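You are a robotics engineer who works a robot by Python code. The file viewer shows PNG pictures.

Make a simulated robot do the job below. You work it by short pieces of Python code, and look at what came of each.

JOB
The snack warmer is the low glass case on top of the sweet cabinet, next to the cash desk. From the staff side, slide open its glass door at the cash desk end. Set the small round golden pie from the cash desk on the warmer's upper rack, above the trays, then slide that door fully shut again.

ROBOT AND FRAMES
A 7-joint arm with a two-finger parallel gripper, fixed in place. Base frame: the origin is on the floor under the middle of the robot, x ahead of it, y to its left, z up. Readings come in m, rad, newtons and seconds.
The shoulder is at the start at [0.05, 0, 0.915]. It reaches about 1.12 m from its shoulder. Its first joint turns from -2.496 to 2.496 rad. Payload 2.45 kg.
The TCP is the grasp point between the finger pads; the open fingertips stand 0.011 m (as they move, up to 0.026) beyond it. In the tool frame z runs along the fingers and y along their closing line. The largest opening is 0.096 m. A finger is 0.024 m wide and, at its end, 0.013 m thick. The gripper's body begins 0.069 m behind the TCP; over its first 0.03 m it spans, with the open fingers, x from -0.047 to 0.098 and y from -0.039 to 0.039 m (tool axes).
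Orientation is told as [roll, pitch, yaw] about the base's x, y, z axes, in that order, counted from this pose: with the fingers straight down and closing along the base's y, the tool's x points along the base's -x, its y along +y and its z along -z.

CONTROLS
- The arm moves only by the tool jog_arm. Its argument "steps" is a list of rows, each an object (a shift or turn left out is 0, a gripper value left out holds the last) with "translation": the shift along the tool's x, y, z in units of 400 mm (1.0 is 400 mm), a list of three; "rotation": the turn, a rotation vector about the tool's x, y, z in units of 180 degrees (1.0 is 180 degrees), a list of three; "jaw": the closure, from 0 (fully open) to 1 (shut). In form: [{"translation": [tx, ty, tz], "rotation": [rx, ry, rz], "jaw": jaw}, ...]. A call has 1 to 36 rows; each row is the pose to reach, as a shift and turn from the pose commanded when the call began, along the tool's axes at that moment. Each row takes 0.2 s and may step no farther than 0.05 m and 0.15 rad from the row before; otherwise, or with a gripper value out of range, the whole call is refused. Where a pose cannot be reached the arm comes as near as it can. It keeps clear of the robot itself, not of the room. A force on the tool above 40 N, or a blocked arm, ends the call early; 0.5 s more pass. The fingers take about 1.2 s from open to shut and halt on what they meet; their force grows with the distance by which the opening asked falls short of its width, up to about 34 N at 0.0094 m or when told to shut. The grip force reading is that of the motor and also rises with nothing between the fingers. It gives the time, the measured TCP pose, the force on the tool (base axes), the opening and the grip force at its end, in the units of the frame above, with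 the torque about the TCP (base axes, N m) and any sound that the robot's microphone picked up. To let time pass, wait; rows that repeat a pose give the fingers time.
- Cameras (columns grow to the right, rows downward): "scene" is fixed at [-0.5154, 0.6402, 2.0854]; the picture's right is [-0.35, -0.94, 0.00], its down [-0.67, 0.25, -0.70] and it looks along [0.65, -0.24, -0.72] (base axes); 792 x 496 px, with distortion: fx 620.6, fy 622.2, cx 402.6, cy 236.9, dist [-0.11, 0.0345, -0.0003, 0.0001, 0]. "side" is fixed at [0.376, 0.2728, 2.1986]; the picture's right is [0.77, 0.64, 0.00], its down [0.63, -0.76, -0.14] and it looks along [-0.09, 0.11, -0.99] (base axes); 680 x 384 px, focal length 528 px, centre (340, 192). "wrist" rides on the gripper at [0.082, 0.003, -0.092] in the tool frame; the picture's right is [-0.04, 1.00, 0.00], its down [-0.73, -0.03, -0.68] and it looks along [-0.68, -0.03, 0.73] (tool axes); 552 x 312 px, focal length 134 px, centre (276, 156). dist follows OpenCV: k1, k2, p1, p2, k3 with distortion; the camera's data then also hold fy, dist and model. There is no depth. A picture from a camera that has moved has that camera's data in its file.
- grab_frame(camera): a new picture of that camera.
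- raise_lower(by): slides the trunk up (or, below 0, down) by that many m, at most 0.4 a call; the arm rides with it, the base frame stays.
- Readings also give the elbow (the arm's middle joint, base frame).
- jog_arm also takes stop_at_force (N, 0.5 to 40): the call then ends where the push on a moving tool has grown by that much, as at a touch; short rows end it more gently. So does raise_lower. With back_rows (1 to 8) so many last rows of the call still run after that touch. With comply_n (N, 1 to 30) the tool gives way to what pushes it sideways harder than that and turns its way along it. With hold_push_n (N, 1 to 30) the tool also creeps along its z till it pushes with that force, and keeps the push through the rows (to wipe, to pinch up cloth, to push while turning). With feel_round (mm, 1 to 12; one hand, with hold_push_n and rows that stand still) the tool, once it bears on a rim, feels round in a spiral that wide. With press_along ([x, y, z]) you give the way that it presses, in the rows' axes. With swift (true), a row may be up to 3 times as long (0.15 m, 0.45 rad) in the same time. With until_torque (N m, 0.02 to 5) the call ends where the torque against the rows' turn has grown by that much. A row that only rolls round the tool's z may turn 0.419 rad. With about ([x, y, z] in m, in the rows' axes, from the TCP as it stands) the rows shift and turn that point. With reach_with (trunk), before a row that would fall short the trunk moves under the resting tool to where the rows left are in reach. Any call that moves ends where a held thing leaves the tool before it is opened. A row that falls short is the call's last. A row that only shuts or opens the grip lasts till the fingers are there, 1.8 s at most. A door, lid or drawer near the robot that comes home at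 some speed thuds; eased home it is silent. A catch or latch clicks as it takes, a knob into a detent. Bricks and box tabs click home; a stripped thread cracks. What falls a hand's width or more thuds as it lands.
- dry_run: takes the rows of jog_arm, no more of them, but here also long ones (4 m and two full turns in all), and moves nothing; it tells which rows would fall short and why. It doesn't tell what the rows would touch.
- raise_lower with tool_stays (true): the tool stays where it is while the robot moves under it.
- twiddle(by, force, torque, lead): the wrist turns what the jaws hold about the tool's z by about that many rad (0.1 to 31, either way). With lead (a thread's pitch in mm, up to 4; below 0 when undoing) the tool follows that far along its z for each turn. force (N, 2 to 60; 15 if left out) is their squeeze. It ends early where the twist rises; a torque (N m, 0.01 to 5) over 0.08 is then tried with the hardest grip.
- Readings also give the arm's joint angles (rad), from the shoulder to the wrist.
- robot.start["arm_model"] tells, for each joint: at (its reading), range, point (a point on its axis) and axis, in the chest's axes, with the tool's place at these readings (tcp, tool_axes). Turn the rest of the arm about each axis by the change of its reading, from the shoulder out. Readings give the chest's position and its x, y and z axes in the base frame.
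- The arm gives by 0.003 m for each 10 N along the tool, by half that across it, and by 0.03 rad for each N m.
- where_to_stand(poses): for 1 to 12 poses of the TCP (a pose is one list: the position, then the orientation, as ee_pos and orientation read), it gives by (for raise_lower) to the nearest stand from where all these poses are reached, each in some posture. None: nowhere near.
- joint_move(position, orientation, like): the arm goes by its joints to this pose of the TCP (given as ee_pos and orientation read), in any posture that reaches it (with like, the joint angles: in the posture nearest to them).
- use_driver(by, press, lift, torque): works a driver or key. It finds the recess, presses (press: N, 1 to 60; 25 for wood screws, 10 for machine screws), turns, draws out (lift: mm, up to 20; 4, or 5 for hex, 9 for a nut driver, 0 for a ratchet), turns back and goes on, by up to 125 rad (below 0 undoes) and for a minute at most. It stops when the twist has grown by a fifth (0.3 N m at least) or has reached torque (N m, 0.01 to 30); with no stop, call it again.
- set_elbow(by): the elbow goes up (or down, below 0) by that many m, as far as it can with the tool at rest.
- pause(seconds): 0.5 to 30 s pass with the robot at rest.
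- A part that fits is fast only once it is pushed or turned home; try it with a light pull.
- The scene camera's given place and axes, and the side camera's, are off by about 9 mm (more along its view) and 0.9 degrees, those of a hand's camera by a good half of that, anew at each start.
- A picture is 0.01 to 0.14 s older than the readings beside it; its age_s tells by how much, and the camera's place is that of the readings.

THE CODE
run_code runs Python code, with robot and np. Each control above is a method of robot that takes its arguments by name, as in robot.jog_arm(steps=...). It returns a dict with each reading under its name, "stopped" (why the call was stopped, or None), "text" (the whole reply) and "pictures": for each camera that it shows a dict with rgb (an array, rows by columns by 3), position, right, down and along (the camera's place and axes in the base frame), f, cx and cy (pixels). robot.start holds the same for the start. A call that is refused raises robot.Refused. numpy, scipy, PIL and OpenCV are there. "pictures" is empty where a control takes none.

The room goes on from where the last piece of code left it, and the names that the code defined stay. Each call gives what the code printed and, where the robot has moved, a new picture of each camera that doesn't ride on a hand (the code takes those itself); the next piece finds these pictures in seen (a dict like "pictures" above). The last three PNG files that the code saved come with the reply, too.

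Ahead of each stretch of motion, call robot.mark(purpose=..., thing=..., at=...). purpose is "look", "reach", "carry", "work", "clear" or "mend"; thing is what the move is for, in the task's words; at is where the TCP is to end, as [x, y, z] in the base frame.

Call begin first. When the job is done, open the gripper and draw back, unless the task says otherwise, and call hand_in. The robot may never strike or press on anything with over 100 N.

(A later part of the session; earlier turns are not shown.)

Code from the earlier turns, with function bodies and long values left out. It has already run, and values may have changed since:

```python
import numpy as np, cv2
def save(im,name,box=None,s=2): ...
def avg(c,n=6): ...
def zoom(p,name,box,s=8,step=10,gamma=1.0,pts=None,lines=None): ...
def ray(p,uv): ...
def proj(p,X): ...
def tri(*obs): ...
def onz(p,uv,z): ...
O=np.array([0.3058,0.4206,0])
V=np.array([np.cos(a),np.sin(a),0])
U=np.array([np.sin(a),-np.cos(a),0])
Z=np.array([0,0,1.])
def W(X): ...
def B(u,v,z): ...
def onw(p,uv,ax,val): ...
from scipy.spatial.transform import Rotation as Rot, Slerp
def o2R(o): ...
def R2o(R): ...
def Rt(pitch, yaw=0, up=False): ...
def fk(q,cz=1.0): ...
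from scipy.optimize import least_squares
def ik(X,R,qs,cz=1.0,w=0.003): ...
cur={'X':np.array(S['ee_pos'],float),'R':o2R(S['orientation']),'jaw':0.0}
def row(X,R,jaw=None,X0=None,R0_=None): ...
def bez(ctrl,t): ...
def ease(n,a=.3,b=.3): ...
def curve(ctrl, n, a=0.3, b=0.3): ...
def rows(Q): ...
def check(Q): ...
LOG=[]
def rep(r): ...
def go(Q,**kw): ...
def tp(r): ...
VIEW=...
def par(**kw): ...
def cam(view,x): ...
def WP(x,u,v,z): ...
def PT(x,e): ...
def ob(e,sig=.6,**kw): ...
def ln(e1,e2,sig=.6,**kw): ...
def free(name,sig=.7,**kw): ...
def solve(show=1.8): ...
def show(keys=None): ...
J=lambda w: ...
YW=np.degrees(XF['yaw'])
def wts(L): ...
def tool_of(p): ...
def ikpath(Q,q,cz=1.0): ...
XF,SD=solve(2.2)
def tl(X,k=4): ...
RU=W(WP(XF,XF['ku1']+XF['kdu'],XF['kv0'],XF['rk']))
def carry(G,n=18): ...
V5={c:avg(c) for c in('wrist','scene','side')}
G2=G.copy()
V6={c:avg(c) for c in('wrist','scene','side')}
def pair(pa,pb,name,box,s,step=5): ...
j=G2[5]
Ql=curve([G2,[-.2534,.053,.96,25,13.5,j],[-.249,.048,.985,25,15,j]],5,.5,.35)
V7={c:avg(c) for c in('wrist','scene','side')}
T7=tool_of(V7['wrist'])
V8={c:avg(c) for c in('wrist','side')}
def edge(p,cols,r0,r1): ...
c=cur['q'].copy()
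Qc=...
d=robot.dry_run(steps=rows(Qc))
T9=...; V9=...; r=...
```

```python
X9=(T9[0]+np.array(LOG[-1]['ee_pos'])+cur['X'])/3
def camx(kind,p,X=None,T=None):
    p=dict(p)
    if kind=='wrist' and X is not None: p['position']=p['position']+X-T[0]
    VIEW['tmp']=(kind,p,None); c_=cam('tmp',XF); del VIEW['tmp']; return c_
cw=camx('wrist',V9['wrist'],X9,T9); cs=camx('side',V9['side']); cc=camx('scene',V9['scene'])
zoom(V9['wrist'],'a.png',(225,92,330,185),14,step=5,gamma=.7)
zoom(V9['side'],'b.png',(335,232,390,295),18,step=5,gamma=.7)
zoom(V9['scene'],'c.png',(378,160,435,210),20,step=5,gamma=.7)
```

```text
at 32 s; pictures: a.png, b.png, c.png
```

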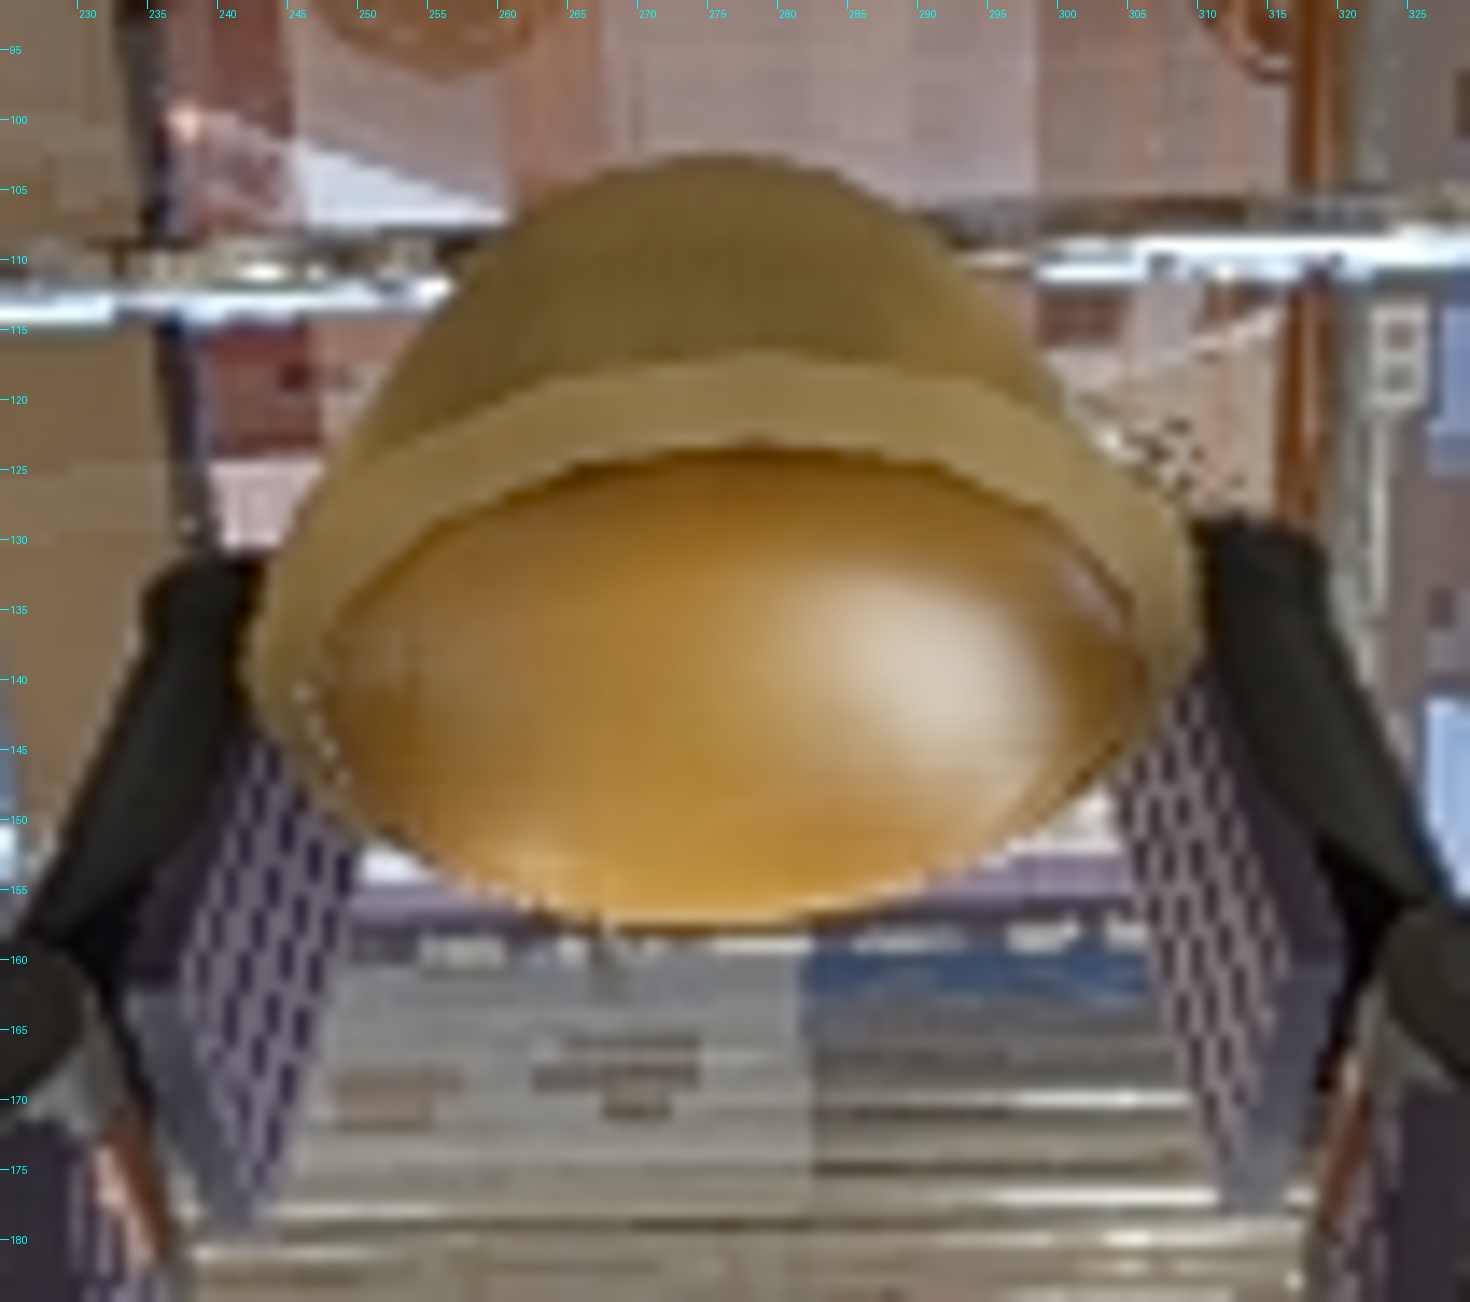

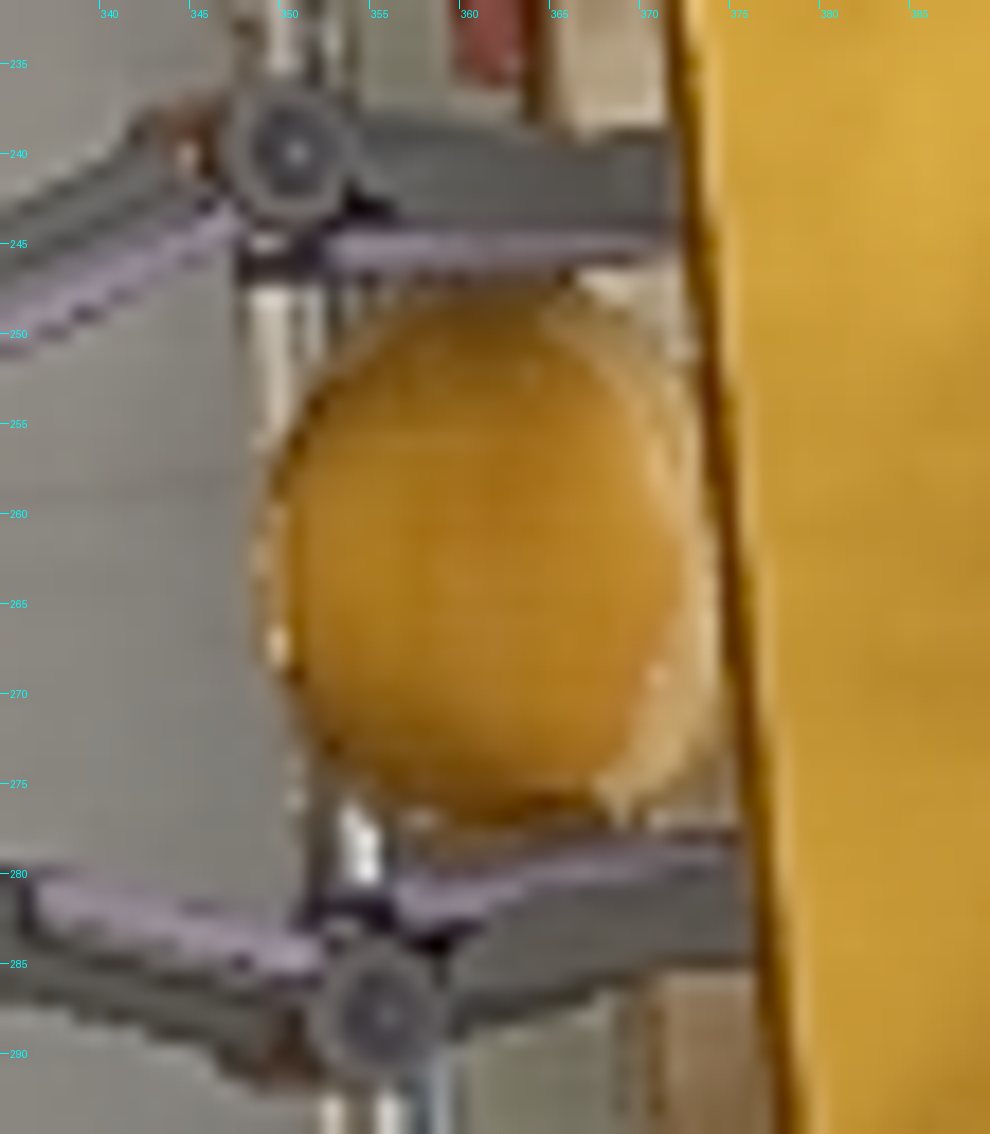

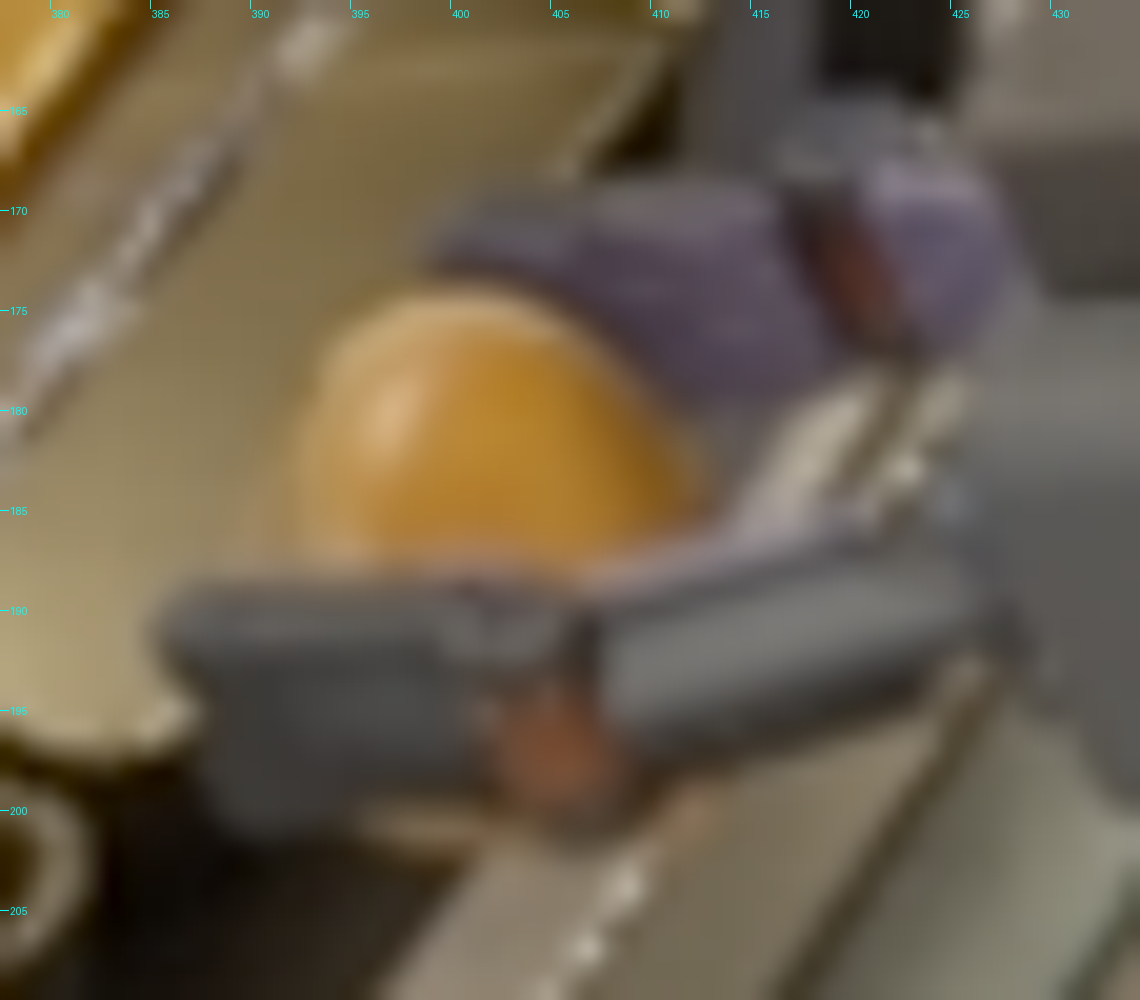

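```python
from scipy.spatial import ConvexHull
th=np.linspace(0,2*np.pi,120,endpoint=False)
def piepts(c,tilt,roll,sy=1,sx=1):
    # c: rim centre (W); tilt>0: near side down
    Rm=Rot.from_euler('xy',[tilt,roll],degrees=True).as_matrix()
    ring=lambda r,h:np.stack([r*np.cos(th)*sy,r*np.sin(th)*sx,h+0*th],1)
    parts={'rim':ring(.0312,0),'base':ring(.0208,-.025),'dome':np.vstack([ring(.0275*np.cos(a_)**.5 if False else .0275*np.sqrt(1-a_),.0077*a_) for a_ in(0,.3,.5,.7,.85,.95,1)])}
    return {k:(v@Rm.T+c)@np.array([U,V,Z])+O for k,v in parts.items()}
def dpoly(poly,pts):
    a_=poly;b_=np.roll(poly,-1,0);e=b_-a_;n=np.stack([e[:,1],-e[:,0]],1);n/=np.linalg.norm(n,axis=1)[:,None]+1e-12
    return ((np.asarray(pts)[:,None,:]-a_[None])*n[None]).sum(2).max(1)
def hull(p2): return p2[ConvexHull(p2).vertices]
def fitpie(obs,x0,fixs=False):
    def f(x):
        Pp=piepts(x[:3],x[3],x[4],x[5],x[6]);out=[]
        for c_,kind,pts in obs:
            X=np.vstack(list(Pp.values())) if kind=='all' else Pp[kind]
            out+=list(dpoly(hull(proj(c_,X)),pts))
        return np.r_[out,(x[5]-.95)/.05,(x[6]-1)/.02,x[4]/10]
    s=least_squares(f,x0,x_scale=[.001]*3+[2,2,.01,.01],diff_step=None); print('rms',np.sqrt((s.fun**2).mean())); return s.x
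obs=[(cw,'all',[(276,102.4),(266,104.5),(286,105),(258,110.5),(295,112.5),(252,118.5),(300,119.5),(241.8,139),(310.3,135),(243.5,131),(307.5,128),(246.5,147),(305,145.5),(255,153.5),(295,153),(273,157.7)]),
(cw,'rim',[(279,116.5),(262,118.7),(292,118.3),(250,124.5),(302,123),(241.8,139),(310.3,135)]),
(cs,'all',[(348.3,263),(351,253.5),(350.5,272),(360,247),(362,278.3),(371,249.5),(372.5,273.7)]),
(cc,'all',[(401,173.7),(394,177),(408,176.5),(412.5,182),(399,202.5),(411.5,202)])]
xp=fitpie(obs,np.array([.1535,-.02,1.24,45,0,.95,1.])); print(xp.round(4).tolist())
Pp=piepts(xp[:3],*xp[3:])
R9=T9[1]; print('TCP',W(X9).round(4).tolist(),'rim centre in tool',(R9.T@(B(*xp[:3])-X9)).round(4).tolist())
allp=np.vstack(list(Pp.values())); Wp=np.array([W(p) for p in allp]); print('lowest',Wp[Wp[:,2].argmin()],'front',Wp[Wp[:,1].argmax()])
rt=(Pp['rim']-X9)@R9; print(rt[:31:2]*1000)
zoom(V9['wrist'],'a.png',(225,92,330,185),10,step=5,gamma=.7,lines=[proj(cw,Pp['rim']),proj(cw,Pp['base'])])
zoom(V9['scene'],'c.png',(378,160,435,210),16,step=5,gamma=.7,lines=[proj(cc,Pp['rim']),proj(cc,Pp['base'])])
```

```text
rms 0.4569943198145828
[0.154, -0.0199, 1.2465, 43.9442, -3.0066, 0.94, 1.0072]
TCP [0.1538, -0.0196, 1.258] rim centre in tool [0.0105, -0.0002, 0.0046]
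lowest [ 0.155 -0.018  1.214] front [0.154 0.013 1.243]
[[  9.093 -29.509   3.921]
 [  6.033 -29.226   5.091]
 [  3.022 -28.624   6.256]
 [  0.093 -27.711   7.403]
 [ -2.722 -26.498   8.519]
 [ -5.391 -24.996   9.592]
 [ -7.886 -23.223  10.611]
 [-10.179 -21.198  11.564]
 [-12.245 -18.943  12.44 ]
 [-14.062 -16.483  13.23 ]
 [-15.609 -13.845  13.926]
 [-16.87  -11.058  14.52 ]
 [-17.831  -8.152  15.005]
 [-18.481  -5.159  15.376]
 [-18.814  -2.112  15.628]
 [-18.825   0.956  15.76 ]]
at 32 s; pictures: a.png, c.png
```

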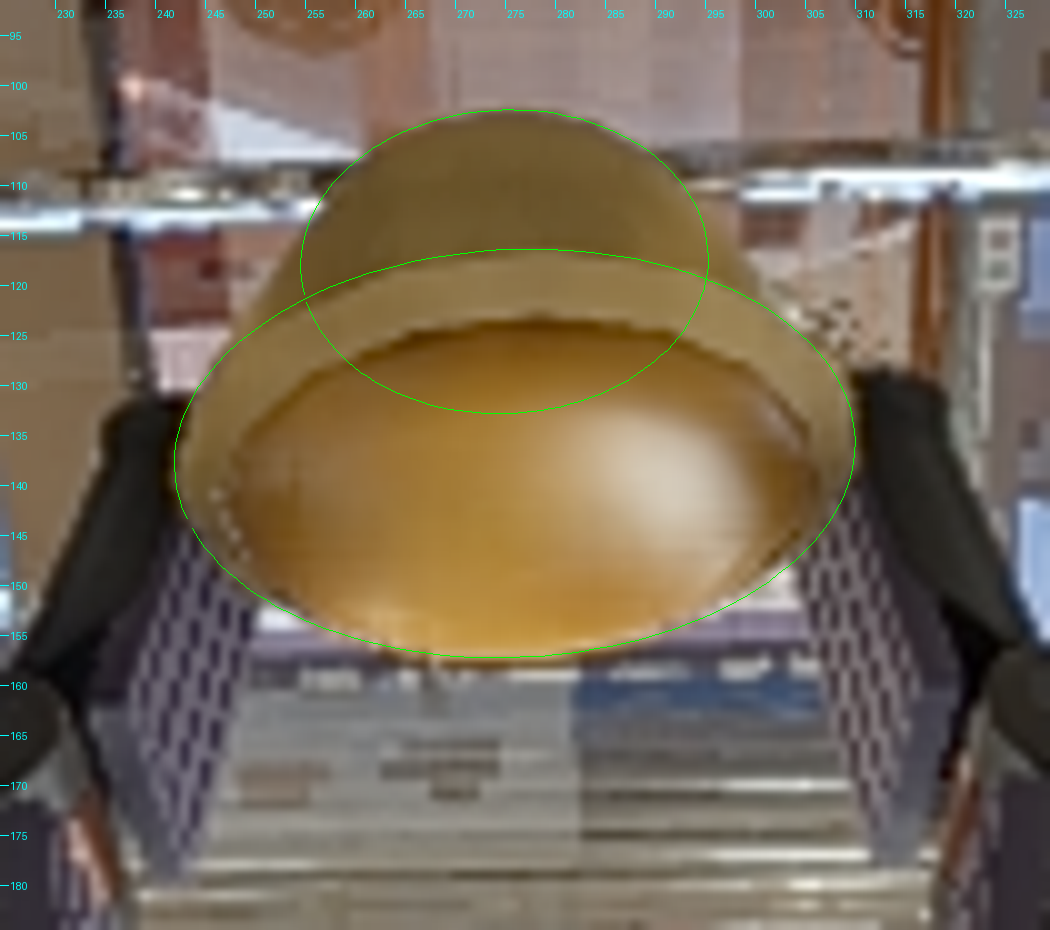

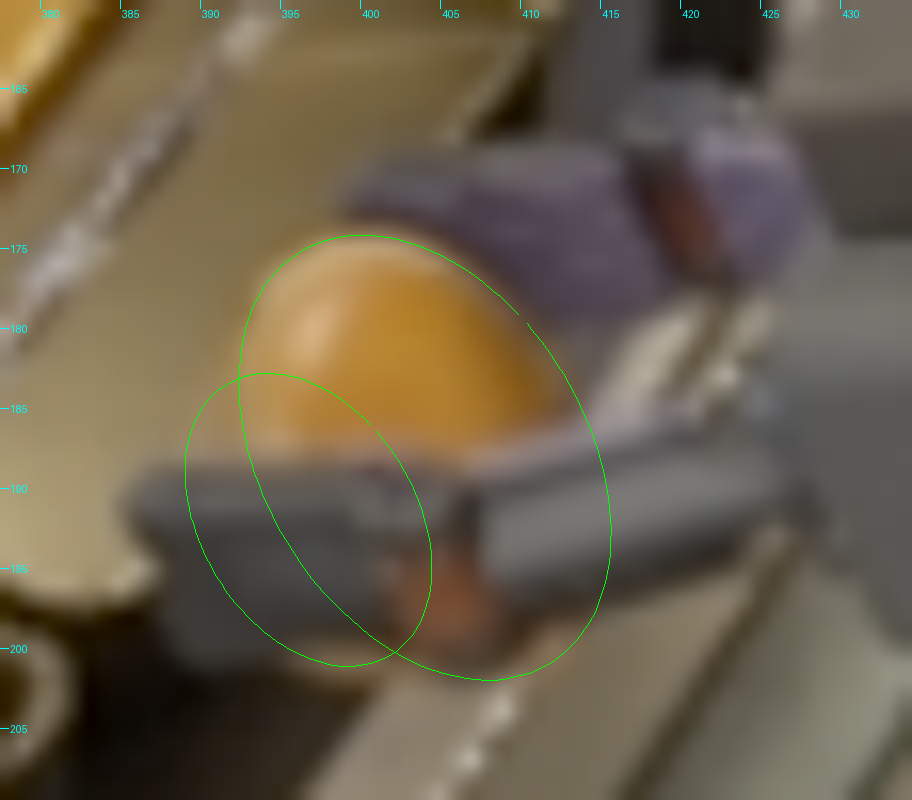

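```python
def piepts2(x):
    c=x[:3];tilt,roll,sy,sx,pr,pb,h,pd=x[3:11]
    Rm=Rot.from_euler('xyz',[tilt,roll,x[11]],degrees=True).as_matrix()
    ring=lambda r,h:np.stack([r*np.cos(th)*sy,r*np.sin(th)*sx,h+0*th],1)
    parts={'rim':ring(pr,0),'base':ring(pb,-h),'dome':np.vstack([ring(.88*pr*np.sqrt(1-a_),pd*a_) for a_ in(0,.3,.5,.7,.85,.95,1)])}
    return {k:(v@Rm.T+c)@np.array([U,V,Z])+O for k,v in parts.items()}
def fit2(obs,x0,sig):
    x0=np.array(x0,float);sig=np.array(sig,float)
    def f(x):
        Pp=piepts2(x);out=[]
        for c_,kind,pts in obs:
            X=np.vstack(list(Pp.values())) if kind=='all' else Pp[kind]
            out+=list(dpoly(hull(proj(c_,X)),pts)/.4)
        return np.r_[out,(x-x0)/sig]
    s=least_squares(f,x0,x_scale=sig); print('rms',np.sqrt((s.fun**2).mean()).round(2),s.x.round(4).tolist(),np.sqrt(np.diag(np.linalg.inv(s.jac.T@s.jac))).round(4).tolist()); return s.x
c4=cam('w4',XF); csd=cam('sd',XF); csc=cam('sc',XF)
o4=[(c4,'all',[(243.8,96.2),(305.3,94),(248,82),(301,81),(251.5,70),(296.5,70),(273,60.5),(260,62.5),(288,61.8),(274,104.2),(255,101.5),(295,100.5)]),(c4,'rim',[(274.5,91.6),(255,93.4),(295,91.5)]),
(csd,'rim',[(355.4,96.5),(380.2,96.5),(367.7,84.2),(367.8,108.8)]),(csc,'rim',[(275.8,414),(306.2,411),(289,426.8),(292,399.6)])]
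x4=fit2(o4,[-.2534,.0532,.926,0,0,1,1,.031,.021,.025,.008,15],[.01,.01,.01,.01,.01,1e-4,1e-4,.005,.005,.005,.005,.01])
X7=(T7[0]+np.array(LOG[-2]['ee_pos'])*2+B(-.249,.05,.985))/4
c7=camx('wrist',V7['wrist'],X7,T7)
o7=[(c7,'all',[(252.6,125.3),(298.5,123.6),(275,122.6),(250,133),(301.5,131),(247,143),(306,143),(255,164.3),(275,166.8),(297,163.5)]),(c7,'base',[(275,127.5),(262,127.3),(290,126)]),
(csd,'rim',[(355.5,90),(381.3,89.5),(368.5,79),(377,82.5),(359.5,98.5),(359,82.7),(378,97)])]
x7=fit2(o7,[*W(X7),0,0,1,1,*x4[7:11],15],[.01,.01,.01,10,3,.1,.05,1e-5,1e-5,.0005,1e-5,.01]); print('rel',(x7[:3]-W(X7)).round(4).tolist())
x9=fit2(obs,[*xp[:5],1,1,*x4[7:11],0],[.01,.01,.01,10,10,.1,.05,1e-5,1e-5,.0005,.001,5]); print('rel',(x9[:3]-W(X9)).round(4).tolist(),(R9.T@(B(*x9[:3])-X9)).round(4).tolist())
```

```text
rms 0.62 [-0.2533, 0.053, 0.9264, 0.0002, 0.0001, 1.0, 1.0, 0.0316, 0.021, 0.0253, 0.008, 15.0] [0.0002, 0.0005, 0.0002, 0.01, 0.01, 0.0001, 0.0001, 0.0002, 0.0003, 0.0003, 0.0004, 0.01]
rms 0.63 [-0.2485, 0.0507, 0.9841, -1.3292, -0.0321, 0.9342, 0.9572, 0.0316, 0.021, 0.0256, 0.008, 15.0] [0.0002, 0.0004, 0.0003, 0.5417, 0.5917, 0.008, 0.016, 0.0, 0.0, 0.0003, 0.0, 0.01]
rel [0.0003, -0.0001, -0.0008]
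rms 0.99 [0.1541, -0.0198, 1.2466, 43.4363, -0.7546, 0.9288, 1.0129, 0.0316, 0.021, 0.0248, 0.008, -2.1207] [0.0002, 0.0003, 0.0001, 0.458, 2.8161, 0.0047, 0.0114, 0.0, 0.0, 0.0003, 0.001, 2.5547]
rel [0.0003, -0.0002, -0.0114] [0.0104, -0.0003, 0.0047]
at 32 s; pictures: none, as the robot has not moved
```

```python
c=cur['q'].copy(); c[5]=J(.0518)
robot.mark(purpose='mend',thing="firm the grip on the small round golden pie, which slipped in the fingers",at=B(*c[:3]).tolist())
r=go(np.array([c]))
V10={k:avg(k) for k in('wrist','scene','side')}
pair(V9['wrist'],V10['wrist'],'a.png',(205,95,350,180),9)
```

```text
t 32.3 stopped None | W [0.1531, -0.0189, 1.2581] pitch 25.3 yaw -0.6 roll -0.1 F [ 0.283  0.14  -0.3  ] M [0.0, 0.02, 0.0] w 0.0535 gf 4.7
 q [-0.627, -0.133, 0.033, 0.595, -1.955, -0.031, 1.845] elbow [ 0.13  -0.456  1.459] chest [-0.0001, -0.0002, 1.0003] []
at 32 s; pictures: scene, side, a.png
```

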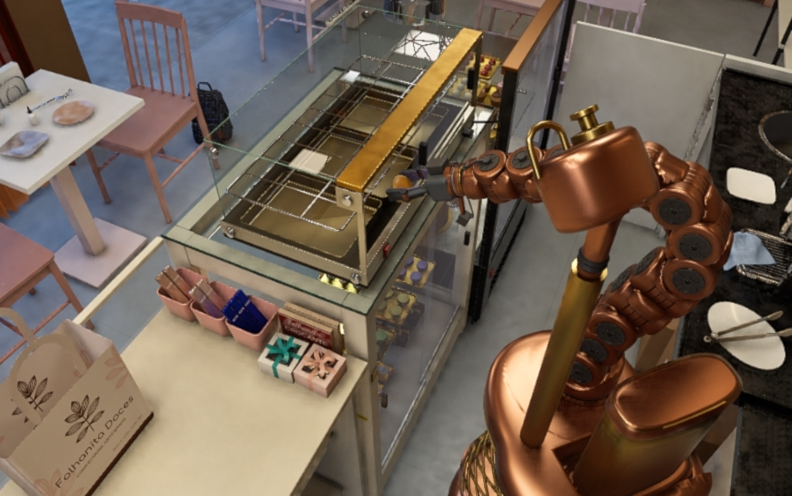

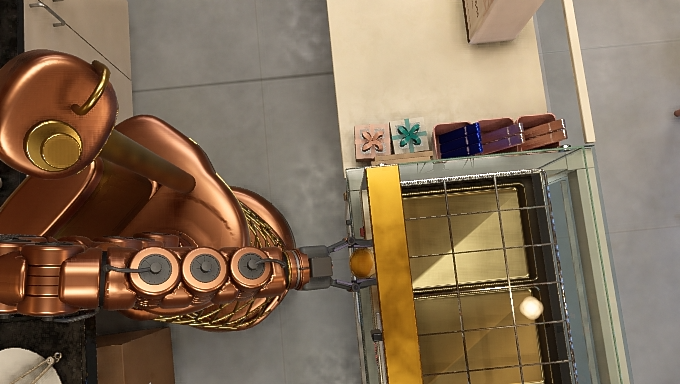

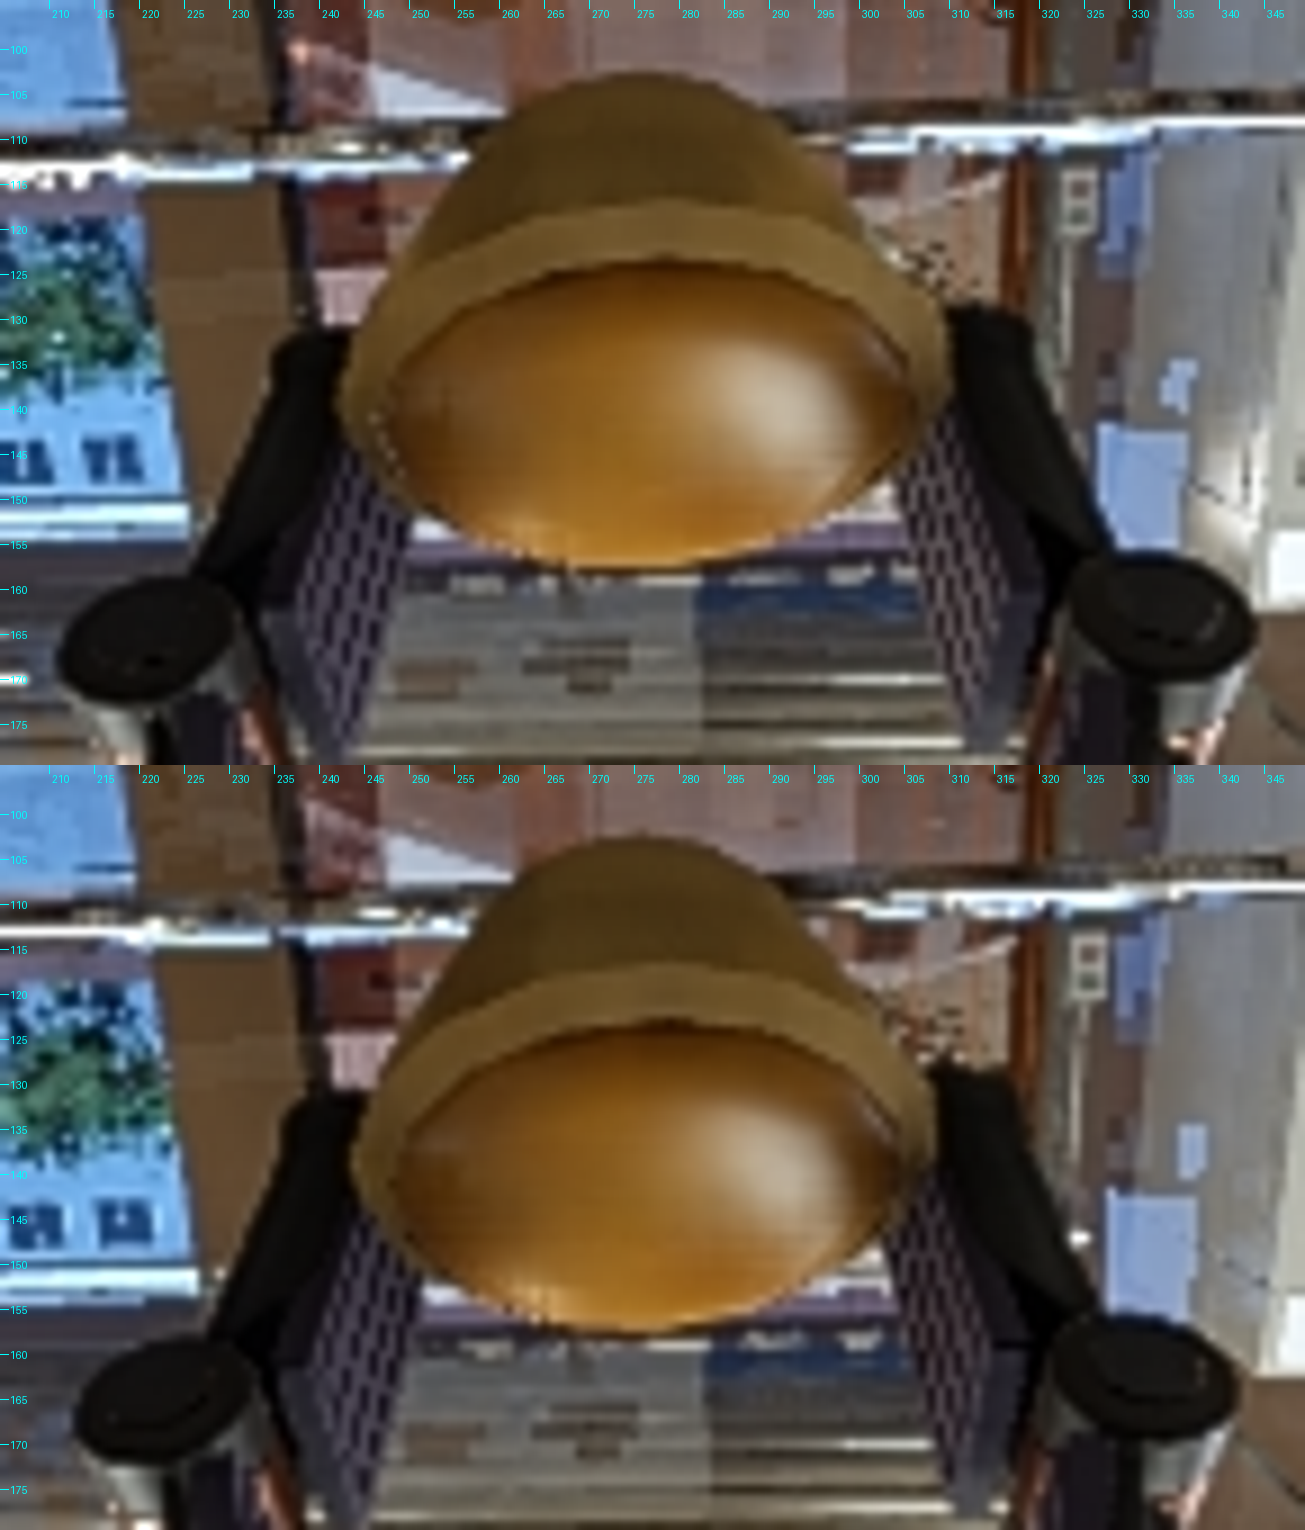

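```python
c=cur['q'].copy(); j=c[5]
Qi=curve([c,[RU[0],.040,1.258,25,YW,j]],9,.45,.45); Qi[:,5]=j
d=robot.dry_run(steps=rows(Qi)); print(d['text'])
robot.mark(purpose='carry',thing="small round golden pie to the warmer's upper rack",at=B(*Qi[-1,:3]).tolist())
r=go(Qi)
V11={k:avg(k) for k in('wrist','scene','side')}; T11=tool_of(V11['wrist']); print(W(T11[0]).round(4).tolist())
pair(V10['wrist'],V11['wrist'],'a.png',(205,95,350,180),9)
zoom(V11['side'],'b.png',(330,210,480,310),8,gamma=.9)
zoom(V11['scene'],'c.png',(330,140,460,230),10,gamma=.9)
```

```text
every row is in reach
t 34.4 stopped None | W [0.1526, 0.0415, 1.2582] pitch 25.3 yaw -0.6 roll -0.1 F [-0.214 -0.494 -0.3  ] M [-0.01, 0.01, -0.01] w 0.0532 gf 2.7
 q [-0.672, -0.075, 0.03, 0.555, -1.92, -0.021, 1.826] elbow [ 0.137 -0.395  1.464] chest [0.0, -0.0001, 1.0003] []
[0.1535, 0.0403, 1.2563]
at 34 s; pictures: scene, side, a.png, b.png, c.png
```

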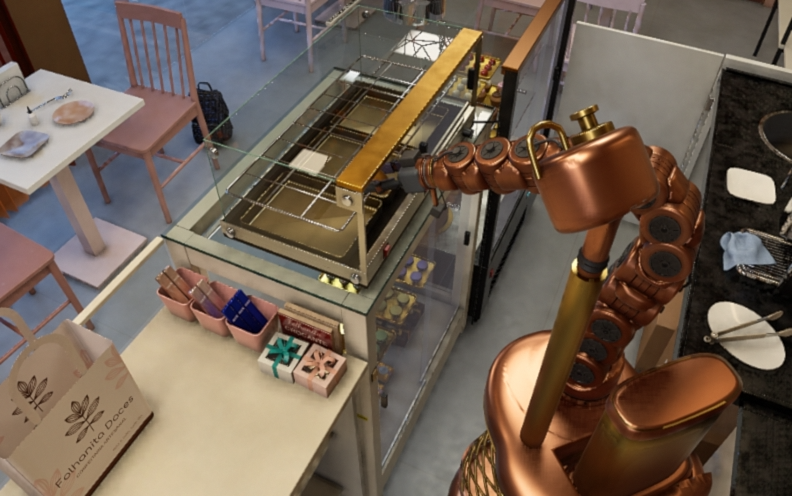

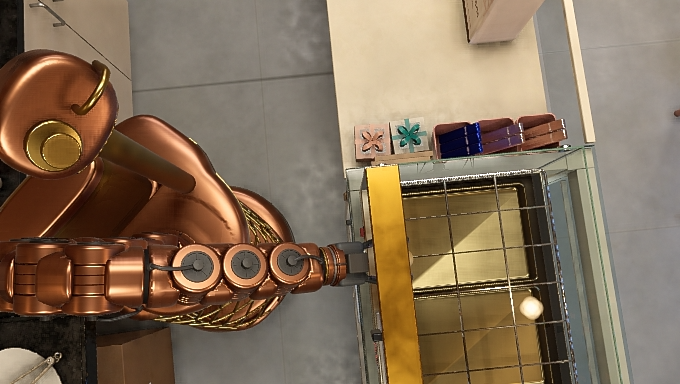

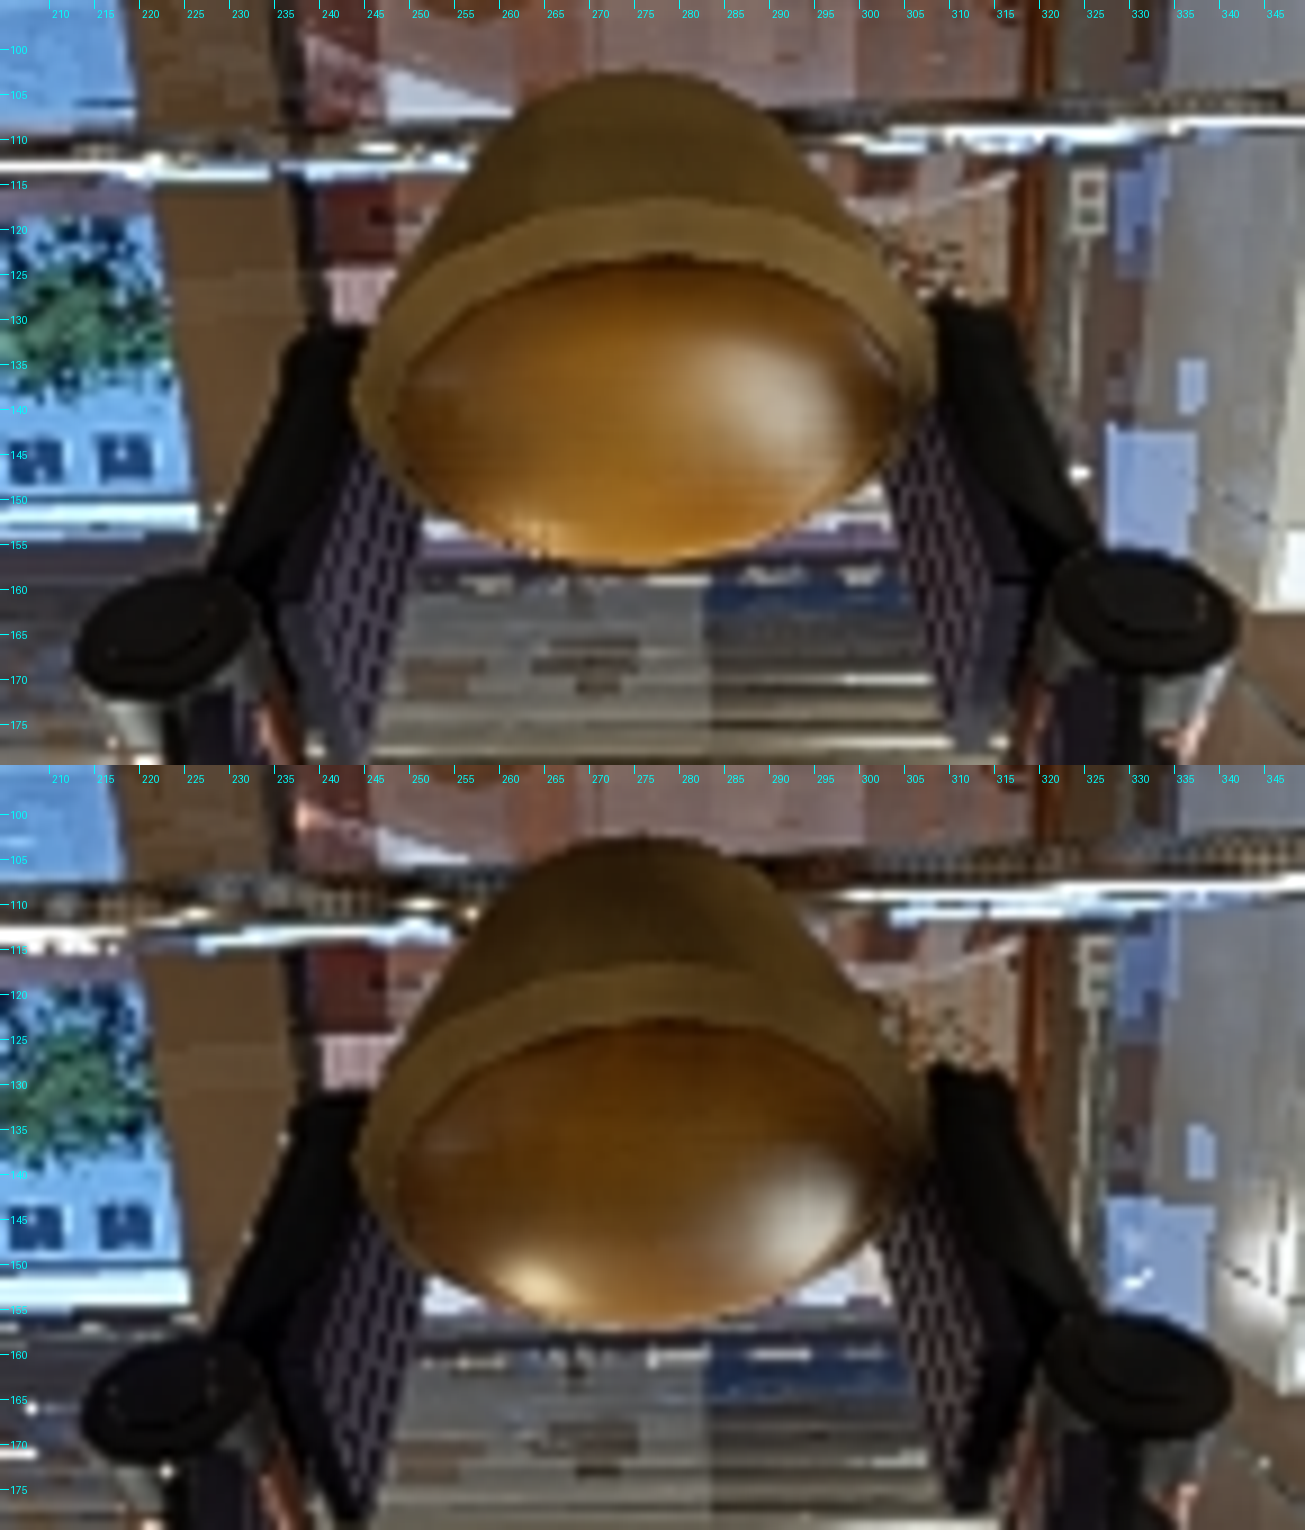

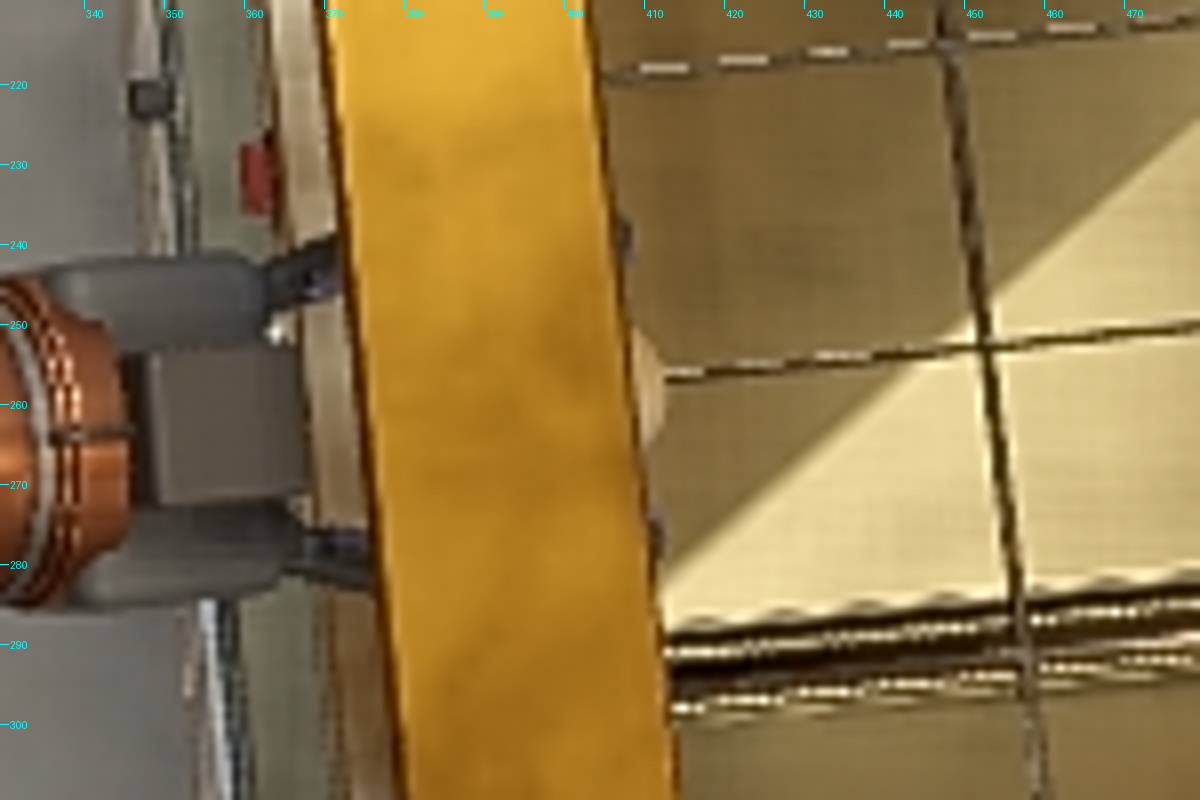

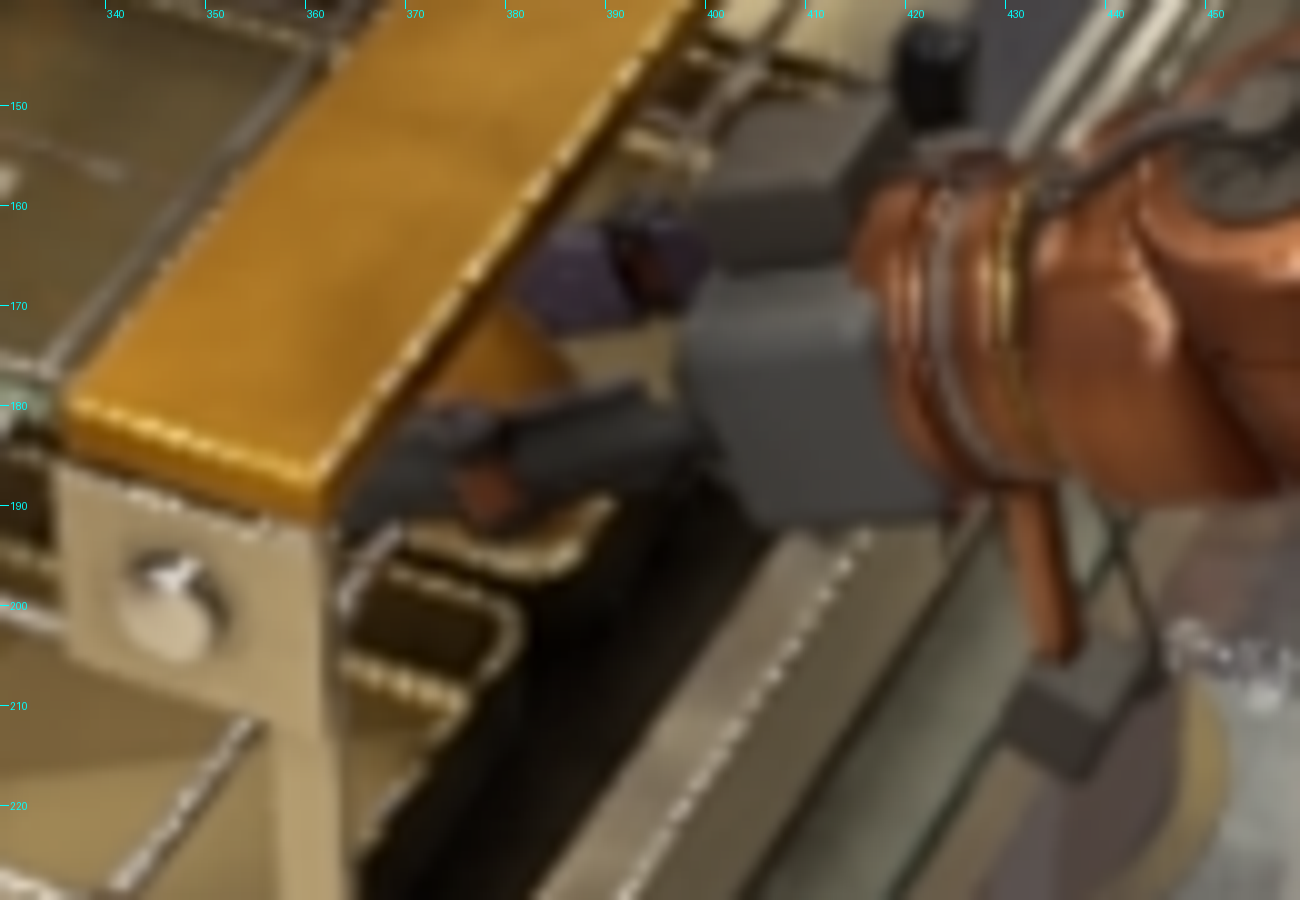

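```python
X11=(T11[0]+np.array(LOG[-1]['ee_pos'])+cur['X'])/3; print(W(X11).round(4).tolist())
c11=camx('wrist',V11['wrist'],X11,T11)
zoom(V11['wrist'],'a.png',(290,85,450,130),10,step=5,gamma=.8)
zoom(V11['wrist'],'b.png',(100,90,260,135),10,step=5,gamma=.8)
zoom(V11['wrist'],'c.png',(0,0,552,312),2.8,step=20,gamma=.7)
for q in[(310,104.3),(310,110),(340,103),(340,108.8),(215,108.5),(215,114)]: print(q,onw(c11,q,1,RU[1]).round(4).tolist())
for q in[(412,256.3),(425,255.3),(452.7,253)]: print(q,onw(csd,q,2,1.216).round(4).tolist())
print('fingertips',onw(csd,(408.3,239),2,1.259),onw(csd,(412.3,276.5),2,1.259),'pie front',onw(csd,(412.4,258.5),2,1.243))
```

```text
[0.1532, 0.0406, 1.2575]
(310, 104.3) [0.1216, 0.0576, 1.2151]
(310, 110) [0.1214, 0.0576, 1.2202]
(340, 103) [0.0943, 0.0576, 1.2151]
(340, 108.8) [0.0937, 0.0576, 1.2201]
(215, 108.5) [0.212, 0.0576, 1.2155]
(215, 114) [0.2129, 0.0576, 1.2205]
(412, 256.3) [0.1524, 0.0755, 1.216]
(425, 255.3) [0.1531, 0.0995, 1.216]
(452.7, 253) [0.1541, 0.1509, 1.216]
fingertips [0.122 0.067 1.259] [0.188 0.066 1.259] pie front [0.156 0.072 1.243]
at 34 s; pictures: a.png, b.png, c.png
```

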